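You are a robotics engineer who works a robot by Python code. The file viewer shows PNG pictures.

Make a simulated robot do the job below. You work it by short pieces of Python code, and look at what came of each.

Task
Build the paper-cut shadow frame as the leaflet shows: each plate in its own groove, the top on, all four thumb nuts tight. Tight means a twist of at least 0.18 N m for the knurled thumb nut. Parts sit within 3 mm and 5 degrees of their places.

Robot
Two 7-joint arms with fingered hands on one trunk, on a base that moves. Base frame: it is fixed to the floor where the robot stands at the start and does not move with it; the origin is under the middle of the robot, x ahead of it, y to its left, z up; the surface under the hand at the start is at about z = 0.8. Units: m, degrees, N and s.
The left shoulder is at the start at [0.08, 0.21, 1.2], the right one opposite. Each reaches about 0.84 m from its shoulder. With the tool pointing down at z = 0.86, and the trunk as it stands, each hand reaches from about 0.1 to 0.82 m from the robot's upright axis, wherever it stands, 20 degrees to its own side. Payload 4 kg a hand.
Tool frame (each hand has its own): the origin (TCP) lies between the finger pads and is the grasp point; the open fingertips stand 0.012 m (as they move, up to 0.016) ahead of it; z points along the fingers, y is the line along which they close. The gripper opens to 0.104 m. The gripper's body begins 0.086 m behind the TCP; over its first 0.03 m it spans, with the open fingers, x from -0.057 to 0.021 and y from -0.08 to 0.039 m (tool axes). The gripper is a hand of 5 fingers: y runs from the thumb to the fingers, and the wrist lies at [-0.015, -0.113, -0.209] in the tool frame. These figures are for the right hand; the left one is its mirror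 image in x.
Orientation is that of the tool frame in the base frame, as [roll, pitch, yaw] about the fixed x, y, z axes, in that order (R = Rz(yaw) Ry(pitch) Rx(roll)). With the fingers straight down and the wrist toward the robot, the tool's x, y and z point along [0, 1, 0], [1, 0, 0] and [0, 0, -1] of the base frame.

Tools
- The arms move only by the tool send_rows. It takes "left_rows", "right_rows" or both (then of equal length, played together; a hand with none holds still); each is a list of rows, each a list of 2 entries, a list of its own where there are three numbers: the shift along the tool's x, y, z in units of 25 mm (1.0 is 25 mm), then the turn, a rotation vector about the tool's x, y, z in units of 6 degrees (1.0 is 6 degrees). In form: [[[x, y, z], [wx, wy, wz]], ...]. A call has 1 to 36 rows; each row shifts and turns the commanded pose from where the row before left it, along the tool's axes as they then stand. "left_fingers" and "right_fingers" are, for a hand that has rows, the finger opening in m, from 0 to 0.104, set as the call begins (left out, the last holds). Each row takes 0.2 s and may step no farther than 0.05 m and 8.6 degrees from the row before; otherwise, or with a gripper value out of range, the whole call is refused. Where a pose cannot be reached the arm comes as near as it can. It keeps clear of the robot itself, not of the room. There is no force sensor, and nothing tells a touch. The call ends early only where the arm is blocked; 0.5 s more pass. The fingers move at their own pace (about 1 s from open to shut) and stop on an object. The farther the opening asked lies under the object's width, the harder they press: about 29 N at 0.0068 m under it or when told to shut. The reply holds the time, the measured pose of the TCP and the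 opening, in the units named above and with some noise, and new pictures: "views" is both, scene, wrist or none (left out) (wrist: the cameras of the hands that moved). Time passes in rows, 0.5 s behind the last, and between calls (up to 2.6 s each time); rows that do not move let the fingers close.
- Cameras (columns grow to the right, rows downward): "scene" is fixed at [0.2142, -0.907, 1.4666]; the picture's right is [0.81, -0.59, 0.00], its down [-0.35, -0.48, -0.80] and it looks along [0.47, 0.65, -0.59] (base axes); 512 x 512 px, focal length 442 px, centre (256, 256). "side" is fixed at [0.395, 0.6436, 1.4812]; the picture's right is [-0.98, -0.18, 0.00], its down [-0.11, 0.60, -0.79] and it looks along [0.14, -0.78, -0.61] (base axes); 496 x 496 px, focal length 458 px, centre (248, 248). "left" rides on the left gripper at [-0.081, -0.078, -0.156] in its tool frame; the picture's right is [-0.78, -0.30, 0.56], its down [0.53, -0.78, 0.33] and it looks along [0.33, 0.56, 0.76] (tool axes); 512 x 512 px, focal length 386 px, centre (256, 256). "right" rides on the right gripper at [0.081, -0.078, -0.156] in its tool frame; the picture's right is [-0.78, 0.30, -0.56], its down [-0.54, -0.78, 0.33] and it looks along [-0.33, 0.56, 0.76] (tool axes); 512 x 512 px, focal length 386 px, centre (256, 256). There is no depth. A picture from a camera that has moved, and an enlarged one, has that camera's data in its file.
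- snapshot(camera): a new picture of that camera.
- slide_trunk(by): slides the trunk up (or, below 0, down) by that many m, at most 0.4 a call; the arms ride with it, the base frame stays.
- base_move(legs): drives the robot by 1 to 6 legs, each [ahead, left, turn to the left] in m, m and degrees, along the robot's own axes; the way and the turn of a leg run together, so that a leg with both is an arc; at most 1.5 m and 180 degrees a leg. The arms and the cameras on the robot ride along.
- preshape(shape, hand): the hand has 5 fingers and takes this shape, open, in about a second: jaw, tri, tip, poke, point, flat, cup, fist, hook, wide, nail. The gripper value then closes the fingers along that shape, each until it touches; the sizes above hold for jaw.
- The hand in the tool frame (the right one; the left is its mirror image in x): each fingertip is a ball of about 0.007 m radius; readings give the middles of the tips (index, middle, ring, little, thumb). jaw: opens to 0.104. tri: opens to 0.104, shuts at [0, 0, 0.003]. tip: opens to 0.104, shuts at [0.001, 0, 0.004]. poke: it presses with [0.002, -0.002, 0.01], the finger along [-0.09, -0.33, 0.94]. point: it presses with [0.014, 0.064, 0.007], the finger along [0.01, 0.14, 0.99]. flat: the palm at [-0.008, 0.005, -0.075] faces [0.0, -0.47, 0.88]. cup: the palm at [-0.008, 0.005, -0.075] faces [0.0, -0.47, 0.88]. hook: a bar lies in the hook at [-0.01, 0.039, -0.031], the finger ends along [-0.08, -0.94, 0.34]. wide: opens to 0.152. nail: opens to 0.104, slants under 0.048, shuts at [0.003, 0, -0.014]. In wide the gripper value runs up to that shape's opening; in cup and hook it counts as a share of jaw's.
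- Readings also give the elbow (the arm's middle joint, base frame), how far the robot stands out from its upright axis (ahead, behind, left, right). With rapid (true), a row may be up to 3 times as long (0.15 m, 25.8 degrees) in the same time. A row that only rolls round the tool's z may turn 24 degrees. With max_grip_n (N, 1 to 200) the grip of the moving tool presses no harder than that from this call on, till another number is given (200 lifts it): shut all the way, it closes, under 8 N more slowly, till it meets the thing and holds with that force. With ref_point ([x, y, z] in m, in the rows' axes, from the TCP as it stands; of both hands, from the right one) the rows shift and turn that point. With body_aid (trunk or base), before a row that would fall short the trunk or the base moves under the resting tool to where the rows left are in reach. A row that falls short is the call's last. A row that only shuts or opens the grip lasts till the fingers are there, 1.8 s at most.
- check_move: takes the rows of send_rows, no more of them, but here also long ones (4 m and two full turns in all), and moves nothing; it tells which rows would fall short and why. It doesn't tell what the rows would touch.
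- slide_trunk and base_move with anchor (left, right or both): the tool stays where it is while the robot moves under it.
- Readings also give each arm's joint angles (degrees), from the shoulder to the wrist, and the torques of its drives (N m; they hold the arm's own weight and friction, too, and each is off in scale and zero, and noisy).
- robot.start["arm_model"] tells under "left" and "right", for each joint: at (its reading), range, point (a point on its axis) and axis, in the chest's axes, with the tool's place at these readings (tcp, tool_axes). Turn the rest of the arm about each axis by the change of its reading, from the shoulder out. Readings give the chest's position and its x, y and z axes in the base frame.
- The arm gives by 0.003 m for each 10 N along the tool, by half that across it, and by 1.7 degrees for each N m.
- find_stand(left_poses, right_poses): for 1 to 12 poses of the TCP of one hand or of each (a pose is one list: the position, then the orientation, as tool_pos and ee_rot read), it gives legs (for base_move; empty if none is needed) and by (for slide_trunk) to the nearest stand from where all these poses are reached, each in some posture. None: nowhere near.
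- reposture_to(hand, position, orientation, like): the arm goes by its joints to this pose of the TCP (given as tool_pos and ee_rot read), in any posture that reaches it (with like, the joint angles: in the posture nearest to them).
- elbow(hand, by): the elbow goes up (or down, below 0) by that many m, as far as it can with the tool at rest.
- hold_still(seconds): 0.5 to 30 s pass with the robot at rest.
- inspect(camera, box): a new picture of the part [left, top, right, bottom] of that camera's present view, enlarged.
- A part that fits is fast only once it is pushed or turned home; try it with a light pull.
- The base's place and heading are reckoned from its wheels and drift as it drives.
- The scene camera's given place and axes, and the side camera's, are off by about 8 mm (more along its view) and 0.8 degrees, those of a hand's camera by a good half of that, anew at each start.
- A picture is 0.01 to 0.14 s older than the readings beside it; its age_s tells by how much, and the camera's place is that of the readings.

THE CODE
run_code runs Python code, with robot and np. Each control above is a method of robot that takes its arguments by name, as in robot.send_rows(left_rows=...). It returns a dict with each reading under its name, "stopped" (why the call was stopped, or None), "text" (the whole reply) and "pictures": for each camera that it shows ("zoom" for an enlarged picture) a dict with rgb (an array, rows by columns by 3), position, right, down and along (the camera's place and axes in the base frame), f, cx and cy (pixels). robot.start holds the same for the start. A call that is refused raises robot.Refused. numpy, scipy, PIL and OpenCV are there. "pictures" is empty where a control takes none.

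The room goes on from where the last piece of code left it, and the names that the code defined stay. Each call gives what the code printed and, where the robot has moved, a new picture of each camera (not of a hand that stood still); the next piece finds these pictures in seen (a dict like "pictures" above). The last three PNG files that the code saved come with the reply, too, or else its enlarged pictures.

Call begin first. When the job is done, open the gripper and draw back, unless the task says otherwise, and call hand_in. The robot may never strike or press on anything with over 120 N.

Request:
begin()

```text
The code runs in /workdir/runs/start0.
time: 0.0
left_tool_pos: [0.4899, -0.074, 1.096]
left_ee_rot: [-179.8, -0.1, 90.0]
left_gripper_width: 0.1039
left_shape: jaw
left_fingertips: [[-0.0059, 0.058, 0.0028], [0.0108, 0.0593, 0.0034], [0.028, 0.0592, 0.0002], [0.0431, 0.0566, -0.0202], [0.0007, -0.0592, 0.002]]
left_joint angles: [-44.6, 62.2, 3.1, 86.0, -29.8, -115.3, 21.6]
left_joint torques: [-0.78, 14.37, -0.58, 4.09, -0.22, 0.79, -0.04]
left_elbow: [0.2619, 0.0284, 1.0419]
right_tool_pos: [0.4035, -0.4167, 1.1459]
right_ee_rot: [-179.9, -0.1, 90.0]
right_gripper_width: 0.104
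right_shape: jaw
right_fingertips: [[0.006, 0.0578, 0.0038], [-0.0115, 0.059, 0.0036], [-0.0278, 0.0586, -0.0007], [-0.0426, 0.0569, -0.0185], [0.0007, -0.0586, 0.0021]]
right_joint angles: [71.9, 71.9, -28.8, 103.6, 68.2, -115.4, 6.7]
right_joint torques: [0.13, 12.1, 2.52, 0.75, 0.01, 0.95, 0.01]
right_elbow: [0.1576, -0.4776, 1.0886]
trunk travel left (down, up): [-0.575, 0.265]
robot x, y, heading: [0.0003, 0.001, -0.0]
stands out: [0.566, 0.27, 0.299, 0.545]
chest position: [0.0024, -0.0027, 1.1998]
chest axes: [[1.0, 0.0, -0.0023], [0.0, 1.0, 0.0019], [0.0023, -0.0019, 1.0]]
at 0 s; pictures: scene, right, left, side
```

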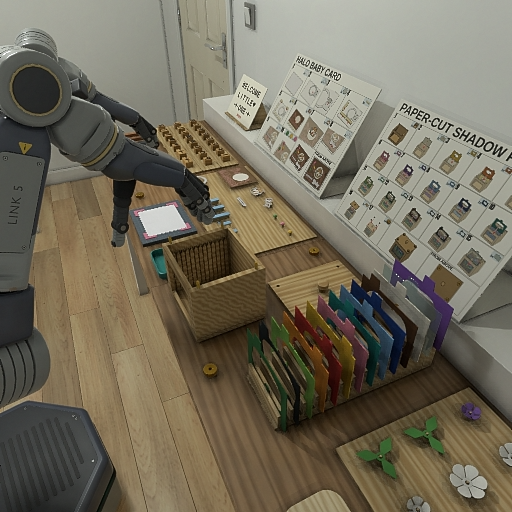

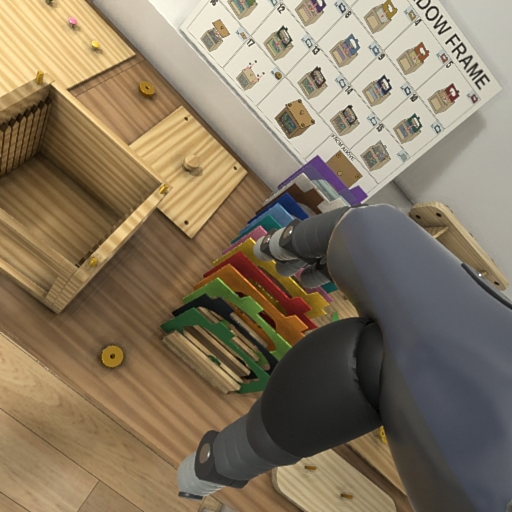

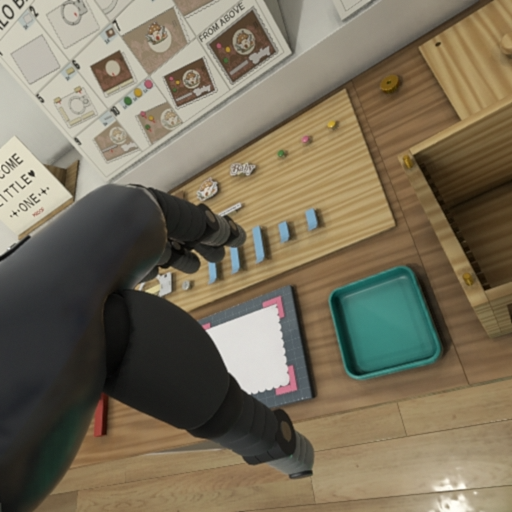

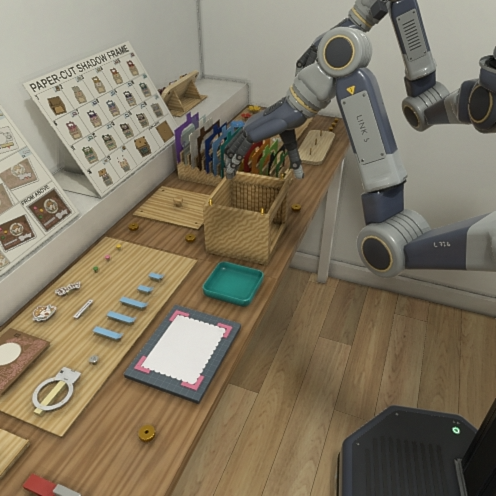

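```python
from PIL import Image
import numpy as np, json
def save(p,name):
    Image.fromarray(np.asarray(p['rgb']).astype(np.uint8)).save(name)
r=robot.inspect(camera='scene',box=[330,90,512,330])
print(r['text'])
print({k:(v if k!='rgb' else v.shape) for k,v in r['pictures']['zoom'].items()})
r=robot.inspect(camera='right',box=[180,0,500,210])
r=robot.inspect(camera='side',box=[15,35,185,205])
print(robot.start.keys())
print(robot.start['arm_model'])
```

```text
2.13 times; it has an f, cx and cy of its own
{'position': array([ 0.2142, -0.907 ,  1.4666]), 'right': array([ 0.8085, -0.5885,  0.    ]), 'down': array([-0.3493, -0.4799, -0.8048]), 'along': array([ 0.4736,  0.6507, -0.5936]), 'f': 942.1, 'cx': -34.1, 'cy': 354.1, 'age_s': 0.03, 'rgb': (512, 512, 3)}
dict_keys(['stopped', 'text', 'time', 'left_tool_pos', 'left_ee_rot', 'left_gripper_width', 'left_shape', 'left_fingertips', 'left_joint angles', 'left_joint torques', 'left_elbow', 'right_tool_pos', 'right_ee_rot', 'right_gripper_width', 'right_shape', 'right_fingertips', 'right_joint angles', 'right_joint torques', 'right_elbow', 'trunk travel left (down, up)', 'robot x, y, heading', 'stands out', 'chest position', 'chest axes', 'pictures', 'arm_model'])
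{'left': {'at': [-44.63, 62.18, 3.13, 85.97, -29.83, -115.3, 21.55], 'range': [[-107.0, 107.0], [-66.0, 124.0], [-147.0, 147.0], [2.0, 147.0], [-164.0, 164.0], [-115.0, 115.0], [-172.0, 172.0]], 'point': [[0.0771, 0.2124, 0.0699], [0.0773, 0.2123, -0.0001], [0.134, 0.1563, -0.0419], [0.2591, 0.0313, -0.157], [0.2865, 0.0117, -0.065], [0.3704, -0.0556, 0.1084], [0.4128, -0.0558, 0.0526]], 'axis': [[-0.0023, 0.0019, 1.0], [-0.7025, -0.7117, -0.0002], [-0.6305, 0.6222, 0.4641], [-0.6834, -0.7285, 0.0482], [-0.4115, 0.3298, -0.8497], [-0.2929, -0.9306, -0.2194], [-0.6044, 0.0024, 0.7967]], 'slides': [False, False, False, False, False, False, False], 'tcp': [0.4846, -0.0712, -0.1004], 'tool_axes': [[0.0003, 1.0, -0.0028], [1.0, -0.0003, 0.0033], [0.0033, -0.0028, -1.0]]}, 'right': {'at': [71.9, 71.93, -28.78, 103.56, 68.24, -115.38, 6.69], 'range': [[-107.0, 107.0], [-66.0, 124.0], [-147.0, 147.0], [2.0, 147.0], [-164.0, 164.0], [-115.0, 115.0], [-172.0, 172.0]], 'point': [[0.0771, -0.2076, 0.0707], [0.0773, -0.2077, 0.0007], [0.1039, -0.2891, -0.027], [0.1553, -0.4769, -0.1084], [0.1907, -0.4484, -0.0215], [0.2837, -0.4264, 0.1588], [0.326, -0.4266, 0.103]], 'axis': [[0.0023, -0.0019, -1.0], [-0.9505, -0.3106, -0.0016], [0.296, -0.9043, -0.3077], [-0.7878, -0.4133, 0.4567], [0.4557, 0.1078, 0.8836], [0.0928, -0.993, 0.0733], [0.6046, -0.0023, -0.7966]], 'slides': [False, False, False, False, False, False, False], 'tcp': [0.3979, -0.412, -0.0501], 'tool_axes': [[0.0, 1.0, -0.0029], [1.0, 0.0, 0.0035], [0.0035, -0.0029, -1.0]]}}
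at 0 s; pictures: 002_zoom.png, 003_zoom.png, 004_zoom.png
```

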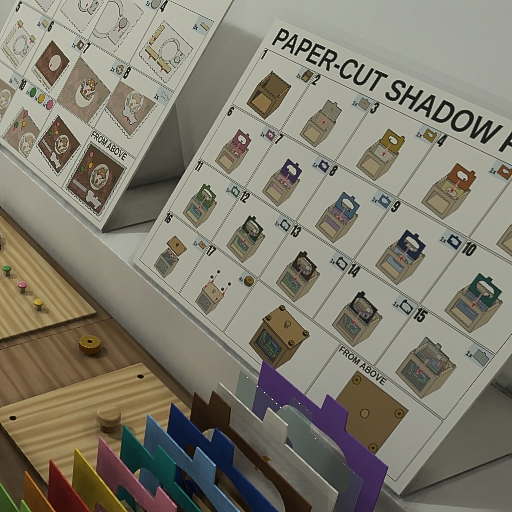

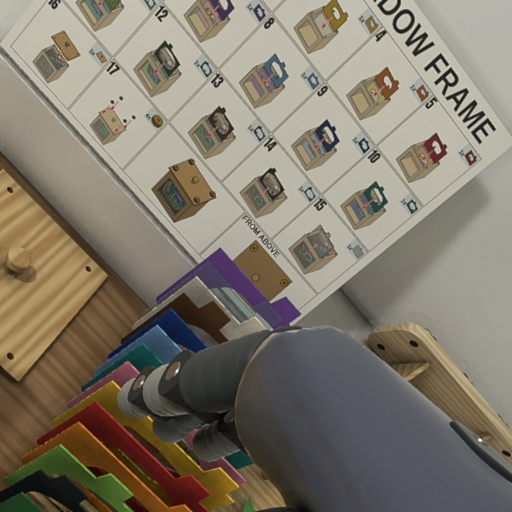

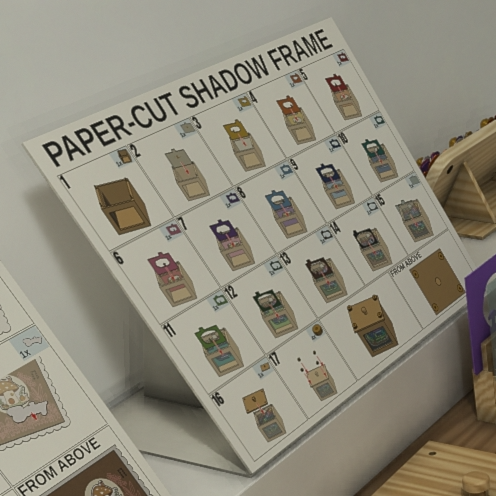

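```python
for b in ([380,110,465,195],[430,135,512,217],[350,160,435,245]):
    r=robot.inspect(camera='scene',box=b)
```

```text
at 0 s; pictures: 005_zoom.png, 006_zoom.png, 007_zoom.png
```

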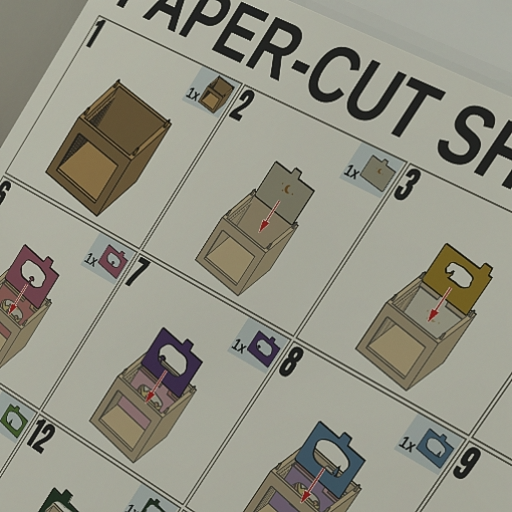

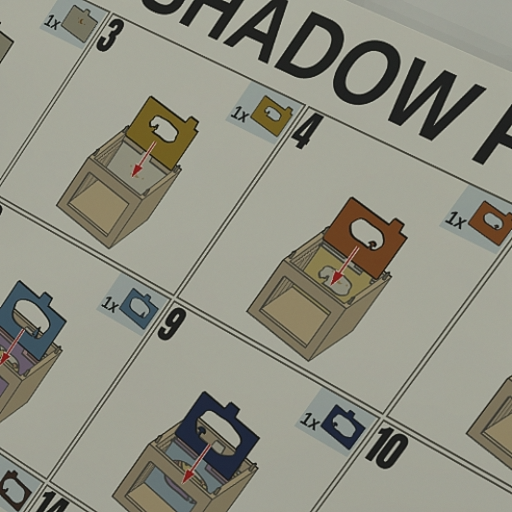

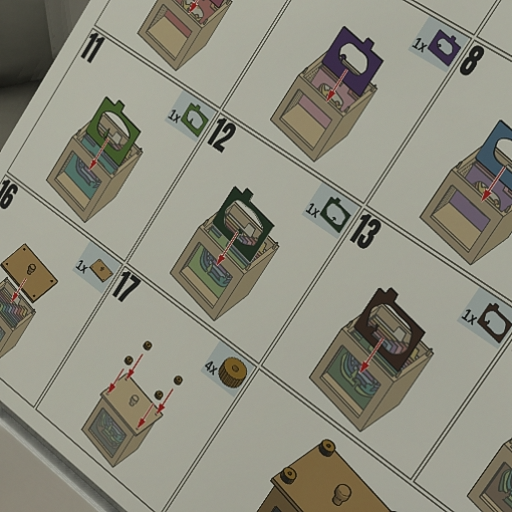

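```python
for b in ([240,250,460,440],[150,205,290,345],[240,290,370,420]):
    r=robot.inspect(camera='scene',box=b)
```

```text
at 0 s; pictures: 008_zoom.png, 009_zoom.png, 010_zoom.png
```

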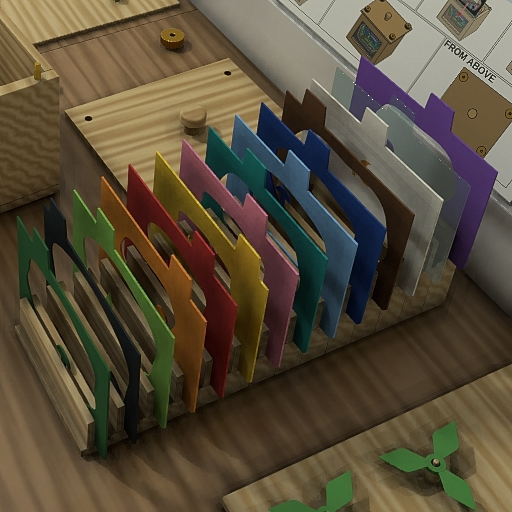

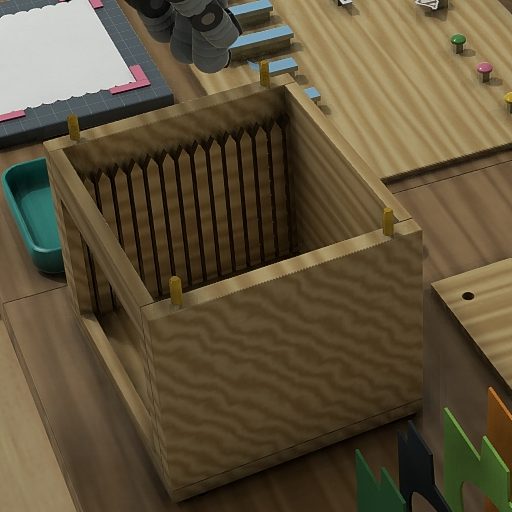

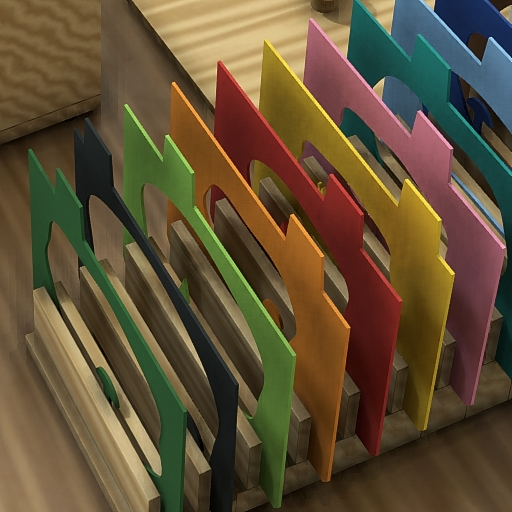

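```python
from scipy.spatial.transform import Rotation as Rot
import cv2
def ray(p,u,v):
    d=np.array(p['along'])+(u-p['cx'])/p['f']*np.array(p['right'])+(v-p['cy'])/p['f']*np.array(p['down'])
    return np.array(p['position'],float),d/np.linalg.norm(d)
def onz(p,u,v,z):
    o,d=ray(p,u,v); return o+d*(z-o[2])/d[2]
def proj(p,X):
    X=np.atleast_2d(np.array(X,float))-np.array(p['position'])
    z=X@np.array(p['along'])
    return np.stack([p['cx']+p['f']*(X@np.array(p['right']))/z,p['cy']+p['f']*(X@np.array(p['down']))/z],-1).squeeze()
def tri(obs):
    A=np.zeros((3,3));b=np.zeros(3)
    for p,u,v in obs:
        o,d=ray(p,u,v);M=np.eye(3)-np.outer(d,d);A+=M;b+=M@o
    X=np.linalg.solve(A,b)
    return X,[np.round(proj(p,X)-[u,v],1) for p,u,v in obs]
np.set_printoptions(precision=4,suppress=True,linewidth=150)
S0=robot.start['pictures']
for n,(u,v) in dict(nut1=(210,369),nut2=(314,250),nut3=(140,195),boxfr=(198,341),boxbr=(265,318),rackfr=(277,430),rackbr=(433,366),rackfl=(248,378),top=(323,290)).items():
    print(n,onz(S0['scene'],u,v,0.8))
for n,(u,v) in dict(nut1=(297,207),nut2=(134,226),nut4=(190,238),nut3=(148,433),top=(177,204)).items():
    print(n,onz(S0['side'],u,v,0.8))
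for b in ([385,190,470,275],[430,185,512,267],[420,230,505,315]):
    r=robot.inspect(camera='scene',box=b)
```

```text
nut1 [ 0.4643 -0.4158  0.8   ]
nut2 [ 0.8829 -0.2435  0.8   ]
nut3 [0.6418 0.2973 0.8   ]
boxfr [ 0.4815 -0.3409  0.8   ]
boxbr [ 0.6303 -0.368   0.8   ]
rackfr [ 0.4883 -0.5896  0.8   ]
rackbr [ 0.8108 -0.6591  0.8   ]
rackfl [ 0.5103 -0.475   0.8   ]
top [ 0.7932 -0.3737  0.8   ]
nut1 [ 0.4551 -0.4407  0.8   ]
nut2 [ 0.8653 -0.2716  0.8   ]
nut4 [ 0.7065 -0.2466  0.8   ]
nut3 [0.6251 0.2767 0.8   ]
top [ 0.7874 -0.3958  0.8   ]
at 0 s; pictures: 011_zoom.png, 012_zoom.png, 013_zoom.png
```

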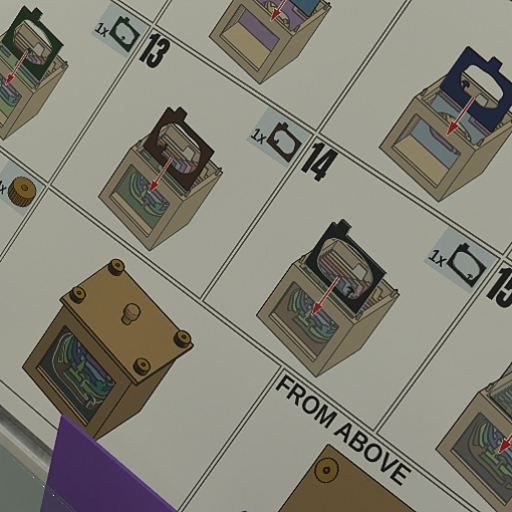

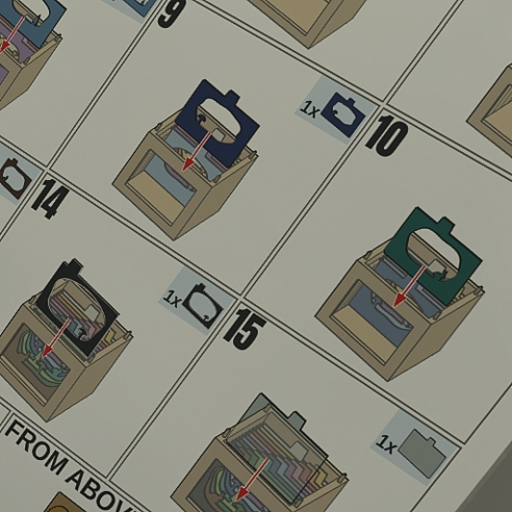

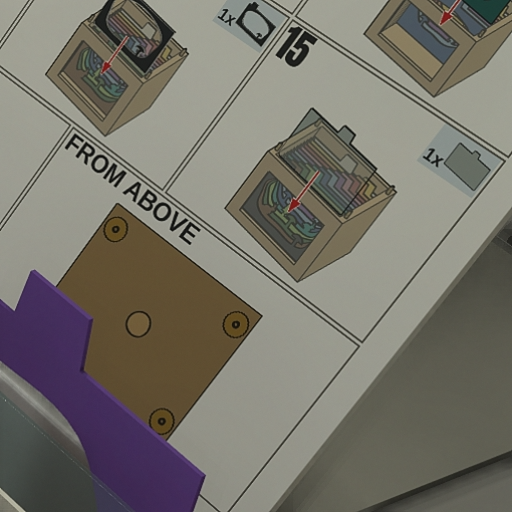

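```python
import time
def ortho(p,z,x0,x1,y0,y1,res):
    xs=np.arange(x1,x0,-res); ys=np.arange(y1,y0,-res)
    X,Y=np.meshgrid(xs,ys,indexing='ij')
    P=np.stack([X,Y,np.full_like(X,z)],-1).reshape(-1,3)
    uv=proj(p,P).reshape(X.shape+(2,)).astype(np.float32)
    return cv2.remap(np.asarray(p['rgb']).astype(np.uint8),uv[...,0]-0.5,uv[...,1]-0.5,cv2.INTER_CUBIC)
def grid(im,x0,x1,y0,y1,res,step=0.1):
    im=im.copy()
    for x in np.arange(np.ceil(x0/step)*step,x1,step):
        r=int(round((x1-x)/res)); cv2.line(im,(0,r),(im.shape[1],r),(0,255,255),1); cv2.putText(im,'%.2f'%x,(2,r-2),0,0.4,(255,255,0),1)
    for y in np.arange(np.ceil(y0/step)*step,y1,step):
        c=int(round((y1-y)/res)); cv2.line(im,(c,0),(c,im.shape[0]),(0,255,255),1); cv2.putText(im,'%.2f'%y,(c+2,12),0,0.4,(255,255,0),1)
    return im
a=(0.2,1.1,-0.9,0.5,0.0014)
Image.fromarray(grid(ortho(S0['scene'],0.8,*a),*a)).save('o1.png')
Image.fromarray(grid(ortho(S0['side'],0.8,*a),*a)).save('o2.png')
```

```text
at 0 s; pictures: o1.png, o2.png
```

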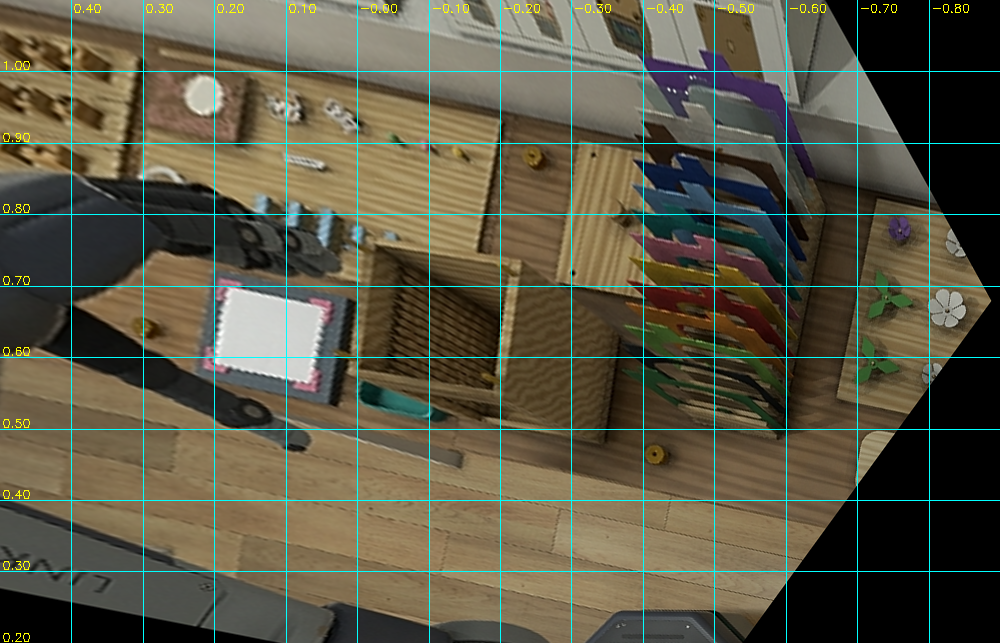

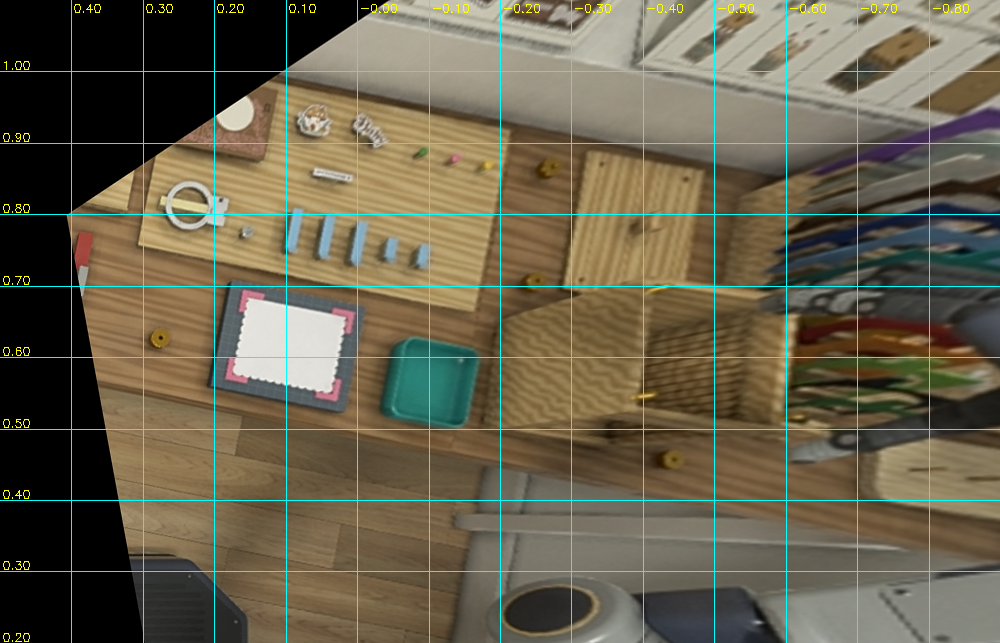

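```python
print(onz(S0['scene'],146,293,0.0), onz(S0['side'],325,282,0.0))
print(onz(S0['scene'],105,440,0.25),onz(S0['scene'],50,402,0.25))
yaw=80
rp=[[[0.82,-0.6,0.93],[180,0,yaw]],[[0.82,-0.6,1.10],[180,0,yaw]],[[0.49,-0.52,0.93],[180,0,yaw]],[[0.49,-0.52,1.1],[180,0,yaw]],
    [[0.5,-0.26,1.1],[180,0,yaw]],[[0.5,-0.26,0.93],[180,0,yaw]],[[0.65,-0.28,1.1],[180,0,yaw]],[[0.87,-0.26,0.81],[180,0,yaw]],[[0.46,-0.43,0.81],[180,0,yaw]]]
try:
    r=robot.find_stand(right_poses=[a+b for a,b in rp],left_poses=[[0.63,0.285,0.81,180,0,110]])
    print(r['text'])
except Exception as e: print(e)
AM=robot.start['arm_model']
def fk(hand,q):
    m=AM[hand]; R=np.eye(3); t=np.zeros(3); pts=[]
    for i in range(7):
        a=np.array(m['axis'][i]);a=a/np.linalg.norm(a);p=np.array(m['point'][i])
        pts.append(R@p+t)
        Ri=Rot.from_rotvec(a*np.radians(q[i]-m['at'][i])).as_matrix()
        t=R@(p-Ri@p)+t; R=R@Ri
    return R@np.array(m['tcp'])+t, R@np.array(m['tool_axes']).T, np.array(pts)
print(fk('right',AM['right']['at']))
print(fk('right',[0]*7))
r=robot.inspect(camera='side',box=[330,330,496,496])
r=robot.inspect(camera='scene',box=[0,256,256,512])
```

```text
[0.7532 0.7727 0.    ] [ 0.3267 -1.0606  0.    ]
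[ 0.2818 -0.0531  0.25  ] [0.1873 0.1778 0.25  ]
legs: [[0.525, 0.15, 0.0]]
by: 0.1
(array([ 0.3979, -0.412 , -0.0501]), array([[ 0.    ,  1.    ,  0.0035],
       [ 1.    ,  0.    , -0.0029],
       [-0.0029,  0.0035, -1.    ]]), array([[ 0.0771, -0.2076,  0.0707],
       [ 0.0773, -0.2077,  0.0007],
       [ 0.1039, -0.2891, -0.027 ],
       [ 0.1553, -0.4769, -0.1084],
       [ 0.1907, -0.4484, -0.0215],
       [ 0.2837, -0.4264,  0.1588],
       [ 0.326 , -0.4266,  0.103 ]]))
(array([ 0.044 , -0.1943, -0.835 ]), array([[ 0.    ,  0.8001, -0.5998],
       [ 1.    , -0.0011, -0.0015],
       [-0.0019, -0.5998, -0.8001]]), array([[ 0.0771, -0.2076,  0.0707],
       [ 0.0772, -0.2077,  0.0007],
       [ 0.0775, -0.2079, -0.0893],
       [ 0.0579, -0.2082, -0.2994],
       [ 0.0782, -0.2084, -0.3954],
       [ 0.0787, -0.2088, -0.5994],
       [ 0.0788, -0.209 , -0.6695]]))
at 0 s; pictures: scene, side, 015_zoom.png, 016_zoom.png
```

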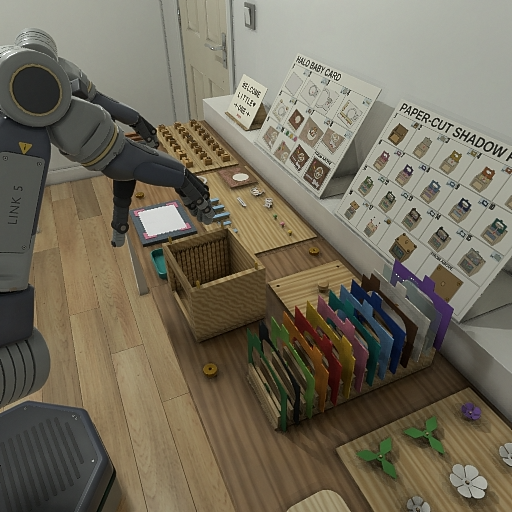

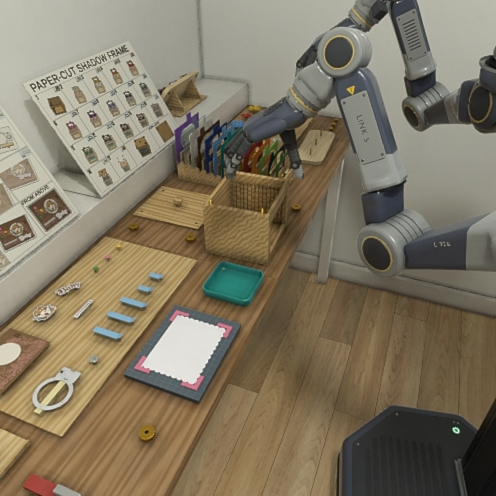

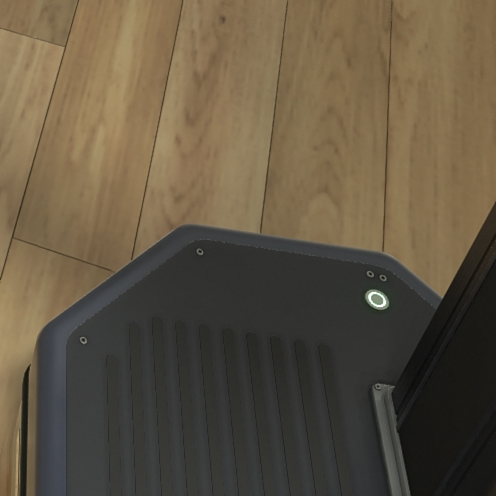

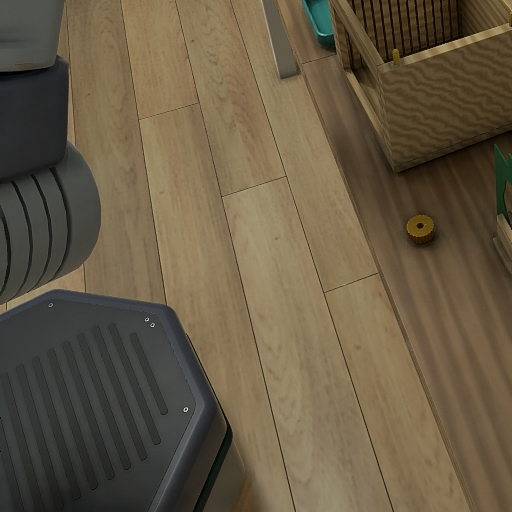

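```python
from scipy.optimize import least_squares
def eul(e): return Rot.from_euler('xyz',e,degrees=True).as_matrix()
def rotm(a,t):
    K=np.array([[0,-a[2],a[1]],[a[2],0,-a[0]],[-a[1],a[0],0]]);return np.eye(3)+np.sin(t)*K+(1-np.cos(t))*K@K
_M={h:dict(ax=np.array([np.array(a)/np.linalg.norm(a) for a in AM[h]['axis']]),pt=np.array(AM[h]['point']),at=np.array(AM[h]['at']),tcp=np.array(AM[h]['tcp']),R=np.array(AM[h]['tool_axes']).T,rng=np.array(AM[h]['range'])) for h in AM}
def fkj(hand,q):
    m=_M[hand];R=np.eye(3);t=np.zeros(3);P=[];A=[]
    for i in range(7):
        P.append(R@m['pt'][i]+t);A.append(R@m['ax'][i])
        Ri=rotm(m['ax'][i],np.radians(q[i]-m['at'][i]));t=R@(m['pt'][i]-Ri@m['pt'][i])+t;R=R@Ri
    p=R@m['tcp']+t;P=np.array(P);A=np.array(A)
    J=np.vstack([np.cross(A,p-P).T,A.T])
    return p,R@m['R'],J,P
def ik(hand,p,R,q0,it=60):
    m=_M[hand];q=np.array(q0,float);mid=m['rng'].mean(1);half=(m['rng'][:,1]-m['rng'][:,0])/2
    for k in range(it):
        pc,Rc,J,P=fkj(hand,q)
        e=np.r_[p-pc,0.2*Rot.from_matrix(R@Rc.T).as_rotvec()];J=J.copy();J[3:]*=0.2
        Ji=J.T@np.linalg.inv(J@J.T+1e-4*np.eye(6))
        s=(q-mid)/half;g=-0.3*s**5 if k<it-10 else 0*s
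        dq=Ji@e+(np.eye(7)-Ji@J)@g
        dq*=min(1,0.3/max(1e-9,abs(dq).max()))
        q=np.clip(q+np.degrees(dq),m['rng'][:,0],m['rng'][:,1])
    pc,Rc,J,P=fkj(hand,q)
    err=np.linalg.norm(np.r_[p-pc,0.2*Rot.from_matrix(R@Rc.T).as_rotvec()])
    return q,err,np.min(np.minimum(q-m['rng'][:,0],m['rng'][:,1]-q)),P
Rd=eul([180,0,90])
pts=[(0.917,-0.45,0.93),(0.917,-0.45,1.09),(0.585,-0.39,0.93),(0.585,-0.39,1.09),(0.545,-0.11,0.93),(0.545,-0.11,1.09),(0.68,-0.21,1.09),(0.9,-0.09,0.81),(0.53,-0.33,0.81)]
t0=time.time()
for n0 in (0.18,0.22):
  for l0 in (-0.05,-0.15,-0.25,-0.35):
    for zc in (1.3,1.4):
        out=[]
        for P in pts:
            q,e,mg,_=ik('right',np.array(P)-[n0,l0,zc],Rd,[40,60,-20,90,50,-80,0],40)
            out.append('%5.0f'%mg if e<0.002 else ' X%3.0f'%(e*1000))
        print(n0,l0,zc,' '.join(out))
print(time.time()-t0)
```

```text
0.18 -0.05 1.3  X 62    18    33    20    28    17    25  X184    42
0.18 -0.05 1.4  X107    10    50    22    42    17    28  X218    49
0.18 -0.15 1.3    21    35    29    17    22    16    20  X194    36
0.18 -0.15 1.4  X 27    30    44    22    40    10    24  X325    41
0.18 -0.25 1.3    28    40    29    18    18     8    16  X113    37
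0.18 -0.25 1.4  X 58    35    44    22    33     9    22  X460    37
0.18 -0.35 1.3    23    36    31    19    22     6    16  X420    47
0.18 -0.35 1.4  X 15    31    51    16    38    14    25  X543    41
0.22 -0.05 1.3    27    39    30    14    23    11    24    17    38
0.22 -0.05 1.4  X 64    35    45    18    34    16    25  X 42    43
0.22 -0.15 1.3    42    41    22    10    19    15    19  X172    29
0.22 -0.15 1.4    21    48    38    15    43     7    21  X180    34
0.22 -0.25 1.3    46    39    22    10    15    10    14  X334    29
0.22 -0.25 1.4    28    50    39    15    30     5    18  X447    29
0.22 -0.35 1.3    43    38    31    19    18     2    12  X455    38
0.22 -0.35 1.4    23    49    44    15    33    10    19  X350    32
3.3481273651123047
at 0 s; pictures: none, as the robot has not moved
```

```python
LAST={}
def upd(r):
    global LAST
    if 'right_tool_pos' in r: LAST=r
    if r.get('stopped'): print('STOPPED:',r['stopped'])
    return r
upd(robot.start)
def pose(h,r=None):
    r=r or LAST
    return np.array(r[h+'_tool_pos'],float),eul(r[h+'_ee_rot'])
def mkrows(p0,R0,wps,step=0.03,rstep=6.0):
    rows=[]
    for w in wps:
        p1,R1=np.array(w[0],float),w[1]
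        st=w[2] if len(w)>2 else step
        rv=Rot.from_matrix(R0.T@R1).as_rotvec()
        n=max(1,int(np.ceil(max(np.linalg.norm(p1-p0)/st,np.degrees(np.linalg.norm(rv))/rstep)-1e-6)))
        R=R0
        for i in range(n):
            rows.append([list(map(float,R.T@(p1-p0)/n/0.025)),list(map(float,np.degrees(rv)/n/6))])
            R=R@Rot.from_rotvec(rv/n).as_matrix()
        p0,R0=p1,R1
    return rows
def show(r=None,hs=('left','right')):
    r=r or LAST
    for h in hs: print(h,r[h+'_tool_pos'],r[h+'_ee_rot'],'w',r[h+'_gripper_width'],'q',r[h+'_joint angles'],'el',r[h+'_elbow'])
r=upd(robot.slide_trunk(by=0.13))
p,R=pose('left')
rows=mkrows(p,R,[([0.42,0.25,1.2],eul([180,0,90]))])
print(robot.check_move(left_rows=rows)['text'])
r=upd(robot.send_rows(left_rows=rows));print(r['text'])
```

```text
every row is in reach
left fingertips at the last pose, as now bent (base frame): [[0.476, 0.246, 1.197], [0.477, 0.263, 1.196], [0.478, 0.28, 1.2], [0.475, 0.295, 1.219], [0.359, 0.252, 1.198]]
time: 5.2
left_tool_pos: [0.4175, 0.2506, 1.2]
left_ee_rot: [-179.8, 0.0, 90.0]
left_gripper_width: 0.1039
left_shape: jaw
left_fingertips: [[-0.0059, 0.058, 0.0028], [0.0108, 0.0593, 0.0034], [0.028, 0.0592, 0.0002], [0.0431, 0.0566, -0.0202], [0.0007, -0.0592, 0.002]]
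left_joint angles: [-39.2, 76.1, 59.1, 124.6, -55.7, -112.3, -63.9]
left_joint torques: [0.34, 10.41, -3.87, 0.72, 0.86, 0.28, -0.11]
left_elbow: [0.2937, 0.0113, 1.2465]
right_tool_pos: [0.4034, -0.4165, 1.2765]
right_ee_rot: [-179.9, -0.1, 90.0]
right_gripper_width: 0.104
right_shape: jaw
right_fingertips: [[0.006, 0.0578, 0.0038], [-0.0115, 0.059, 0.0036], [-0.0278, 0.0586, -0.0007], [-0.0426, 0.0569, -0.0185], [0.0007, -0.0586, 0.0021]]
right_joint angles: [71.9, 71.9, -28.7, 103.4, 68.2, -115.5, 6.5]
right_joint torques: [-0.13, 11.8, 2.37, 0.78, 0.0, 0.9, -0.01]
right_elbow: [0.1599, -0.4794, 1.2228]
left joints allow a turn about the tool's z of: [60.0, -170.0]
trunk travel left (down, up): [-0.705, 0.135]
robot x, y, heading: [0.0003, 0.001, -0.0]
stands out: [0.495, 0.27, 0.313, 0.545]
chest position: [0.0023, -0.0022, 1.3298]
chest axes: [[1.0, 0.0, -0.0021], [0.0, 1.0, 0.0014], [0.0021, -0.0014, 1.0]]
at 5 s; pictures: scene, right, left, side
```

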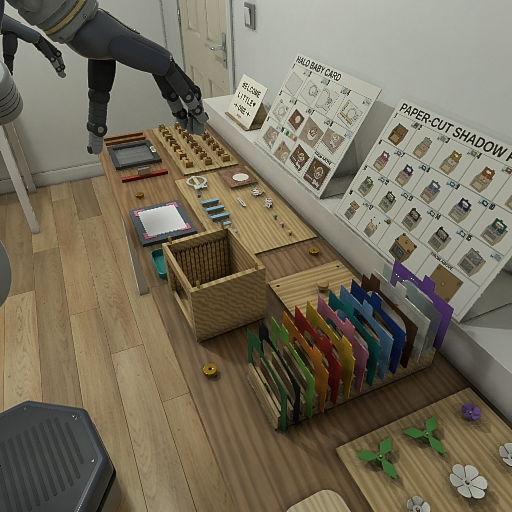

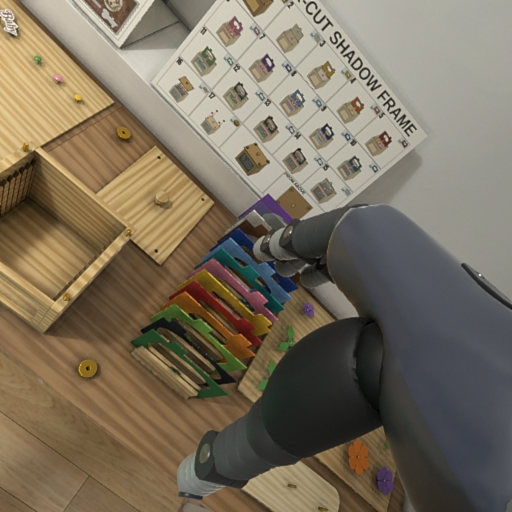

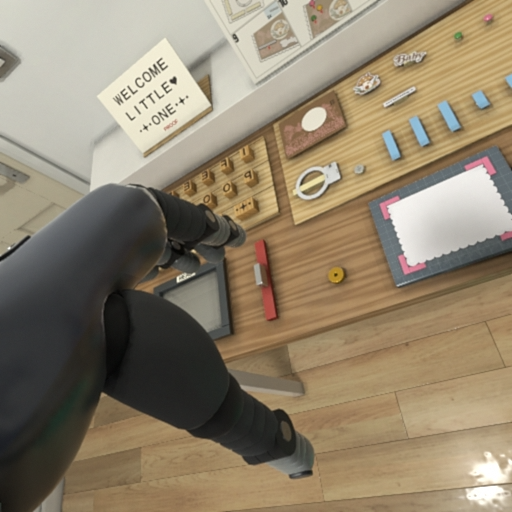

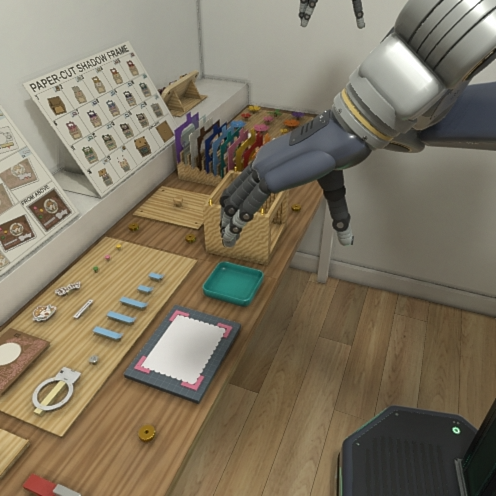

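```python
r=upd(robot.base_move(legs=[[0.2,-0.141,0],[0,0,-10.5]]));print(r['text'])
```

```text
time: 8.3
left_tool_pos: [0.6561, 0.0306, 1.1999]
left_ee_rot: [179.8, 0.3, 79.3]
left_gripper_width: 0.1039
left_shape: jaw
left_fingertips: [[-0.0059, 0.058, 0.0028], [0.0108, 0.0593, 0.0034], [0.028, 0.0592, 0.0002], [0.0431, 0.0566, -0.0202], [0.0007, -0.0592, 0.002]]
left_joint angles: [-39.0, 76.2, 59.3, 124.8, -55.2, -112.4, -64.1]
left_joint torques: [-0.19, 10.29, -3.87, -0.09, 0.9, 0.33, -0.02]
left_elbow: [0.4888, -0.1779, 1.2505]
right_tool_pos: [0.5176, -0.6239, 1.2755]
right_ee_rot: [-179.9, -0.1, 79.3]
right_gripper_width: 0.1041
right_shape: jaw
right_fingertips: [[0.006, 0.0578, 0.0038], [-0.0115, 0.059, 0.0036], [-0.0278, 0.0586, -0.0007], [-0.0426, 0.0569, -0.0185], [0.0007, -0.0586, 0.0021]]
right_joint angles: [71.8, 71.9, -28.7, 103.4, 68.2, -115.5, 6.6]
right_joint torques: [-0.49, 12.55, 2.81, 1.05, 0.09, 0.85, 0.05]
right_elbow: [0.267, -0.6395, 1.22]
trunk travel left (down, up): [-0.705, 0.135]
robot x, y, heading: [0.1979, -0.1397, -10.6]
stands out: [0.494, 0.27, 0.313, 0.545]
chest position: [0.2013, -0.1413, 1.3299]
chest axes: [[0.9828, -0.1846, -0.0022], [0.1846, 0.9828, 0.0017], [0.0019, -0.0021, 1.0]]
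at 8 s; pictures: scene, right, left, side
```

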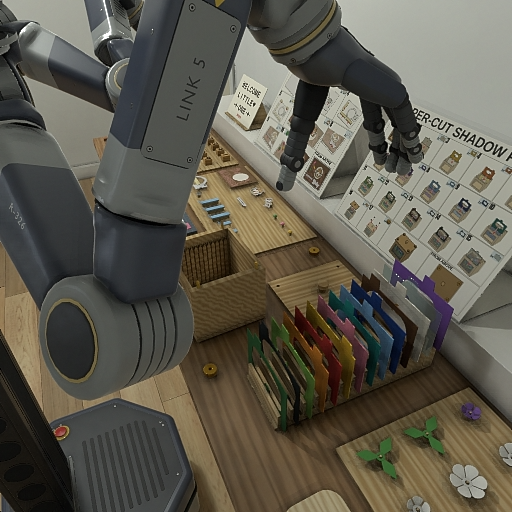

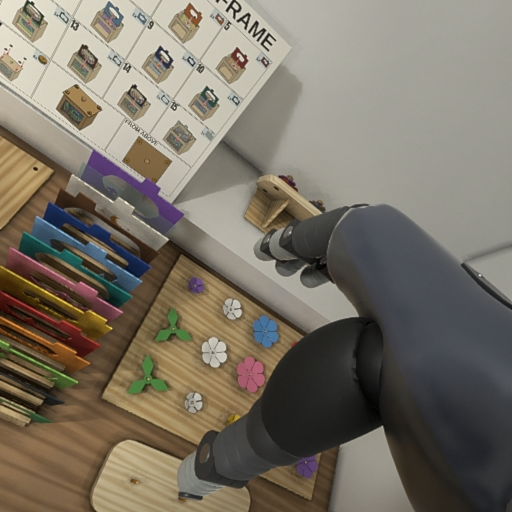

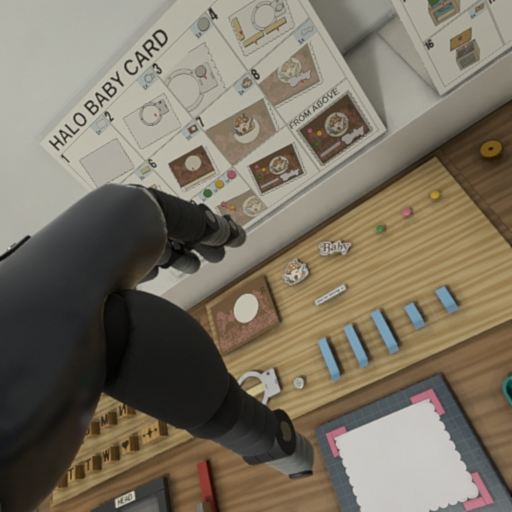

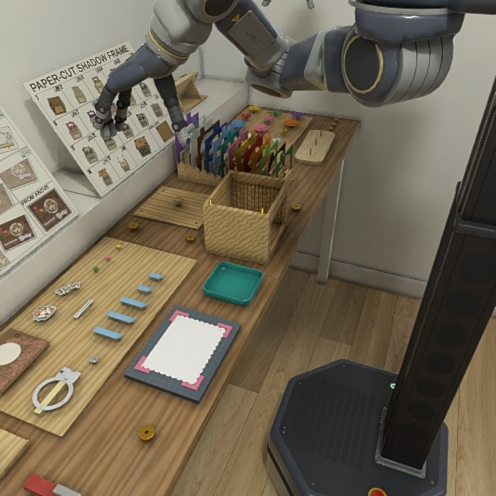

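```python
Z=[[0,0,0],[0,0,0]]
ims=[]
for sh in ('jaw','tri','tip','nail'):
    r=upd(robot.preshape(shape=sh,hand='right'))
    for w in (0.035,0.016,0.008,0.0):
        r=upd(robot.send_rows(right_rows=[Z],right_fingers=w))
        print(sh,w,r['right_gripper_width'],r['right_fingertips'])
        if w==0.008:
            z=robot.inspect(camera='scene',box=[270,40,430,200])['pictures']['zoom']
            z2=robot.snapshot(camera='right')['pictures']['right']
            ims.append(np.vstack([z['rgb'],z2['rgb']]))
Image.fromarray(np.hstack(ims).astype(np.uint8)).save('shapes.png')
```

```text
jaw 0.035 0.0344 [[0.0058, 0.0239, 0.0045], [-0.0109, 0.025, 0.004], [-0.0263, 0.0255, 0.0001], [-0.0437, 0.0269, -0.0115], [-0.0005, -0.0252, 0.0032]]
jaw 0.016 0.0168 [[0.0056, 0.015, 0.0034], [-0.0115, 0.0155, 0.0043], [-0.0271, 0.016, 0.0002], [-0.0432, 0.0182, -0.0123], [-0.0005, -0.0148, 0.0031]]
jaw 0.008 0.0097 [[0.0063, 0.0103, 0.0027], [-0.0109, 0.0112, 0.0041], [-0.0272, 0.0121, -0.0008], [-0.0432, 0.0137, -0.0119], [-0.001, -0.008, 0.0016]]
jaw 0.0 0.0 [[0.0064, 0.0048, 0.0039], [-0.0109, 0.0029, 0.0031], [-0.0267, 0.0036, 0.0004], [-0.0418, 0.0055, -0.012], [0.0006, -0.0024, 0.0018]]
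tri 0.035 0.0346 [[0.0082, 0.0237, 0.0035], [-0.0082, 0.0243, 0.0021], [-0.0245, -0.0062, -0.055], [-0.0373, -0.0082, -0.0625], [-0.0002, -0.0251, 0.0029]]
tri 0.016 0.0171 [[0.0086, 0.012, 0.0025], [-0.0091, 0.0128, 0.0025], [-0.0254, -0.0074, -0.0566], [-0.0355, -0.0079, -0.0627], [0.0004, -0.0094, 0.0014]]
tri 0.008 0.0077 [[0.0076, 0.0108, 0.0042], [-0.0087, 0.0109, 0.0045], [-0.0246, -0.0069, -0.0548], [-0.0358, -0.0078, -0.0621], [0.0008, -0.0112, 0.0029]]
tri 0.0 0.0001 [[0.0084, 0.0028, 0.0042], [-0.0077, 0.0014, 0.0036], [-0.0257, -0.0072, -0.0568], [-0.0374, -0.0079, -0.063], [-0.0001, -0.0039, 0.0015]]
tip 0.035 0.0355 [[0.0, 0.0241, 0.004], [-0.0088, -0.004, -0.047], [-0.0258, -0.0068, -0.055], [-0.0362, -0.008, -0.0624], [-0.0001, -0.0267, 0.0031]]
tip 0.016 0.016 [[0.0015, 0.0147, 0.004], [-0.0088, -0.004, -0.047], [-0.0258, -0.0068, -0.055], [-0.0362, -0.008, -0.0624], [0.0, -0.0152, 0.0032]]
tip 0.008 0.0072 [[0.0012, 0.0109, 0.004], [-0.0088, -0.004, -0.047], [-0.0258, -0.0068, -0.055], [-0.0362, -0.008, -0.0624], [-0.0002, -0.012, 0.0025]]
tip 0.0 0.0 [[0.0016, 0.0028, 0.0038], [-0.0092, -0.0028, -0.0494], [-0.0251, -0.0074, -0.0579], [-0.0356, -0.0069, -0.0642], [-0.0006, -0.0038, 0.0015]]
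nail 0.035 0.0337 [[0.0018, 0.0233, -0.0141], [-0.009, -0.0041, -0.0464], [-0.0255, -0.0061, -0.0557], [-0.036, -0.0079, -0.0622], [0.0014, -0.0252, -0.0149]]
nail 0.016 0.0161 [[0.0031, 0.015, -0.0136], [-0.009, -0.0041, -0.0464], [-0.0253, -0.006, -0.0546], [-0.0374, -0.008, -0.0619], [0.0025, -0.0153, -0.0148]]
nail 0.008 0.006 [[0.0039, 0.0077, -0.0148], [-0.0078, -0.004, -0.0478], [-0.0247, -0.0072, -0.0558], [-0.0356, -0.0075, -0.0632], [0.0032, -0.0088, -0.0165]]
nail 0.0 0.0002 [[0.0046, 0.003, -0.0146], [-0.0073, -0.004, -0.0494], [-0.0248, -0.007, -0.0582], [-0.0358, -0.0074, -0.0645], [0.0021, -0.0061, -0.0145]]
at 33 s; pictures: scene, right, side
```

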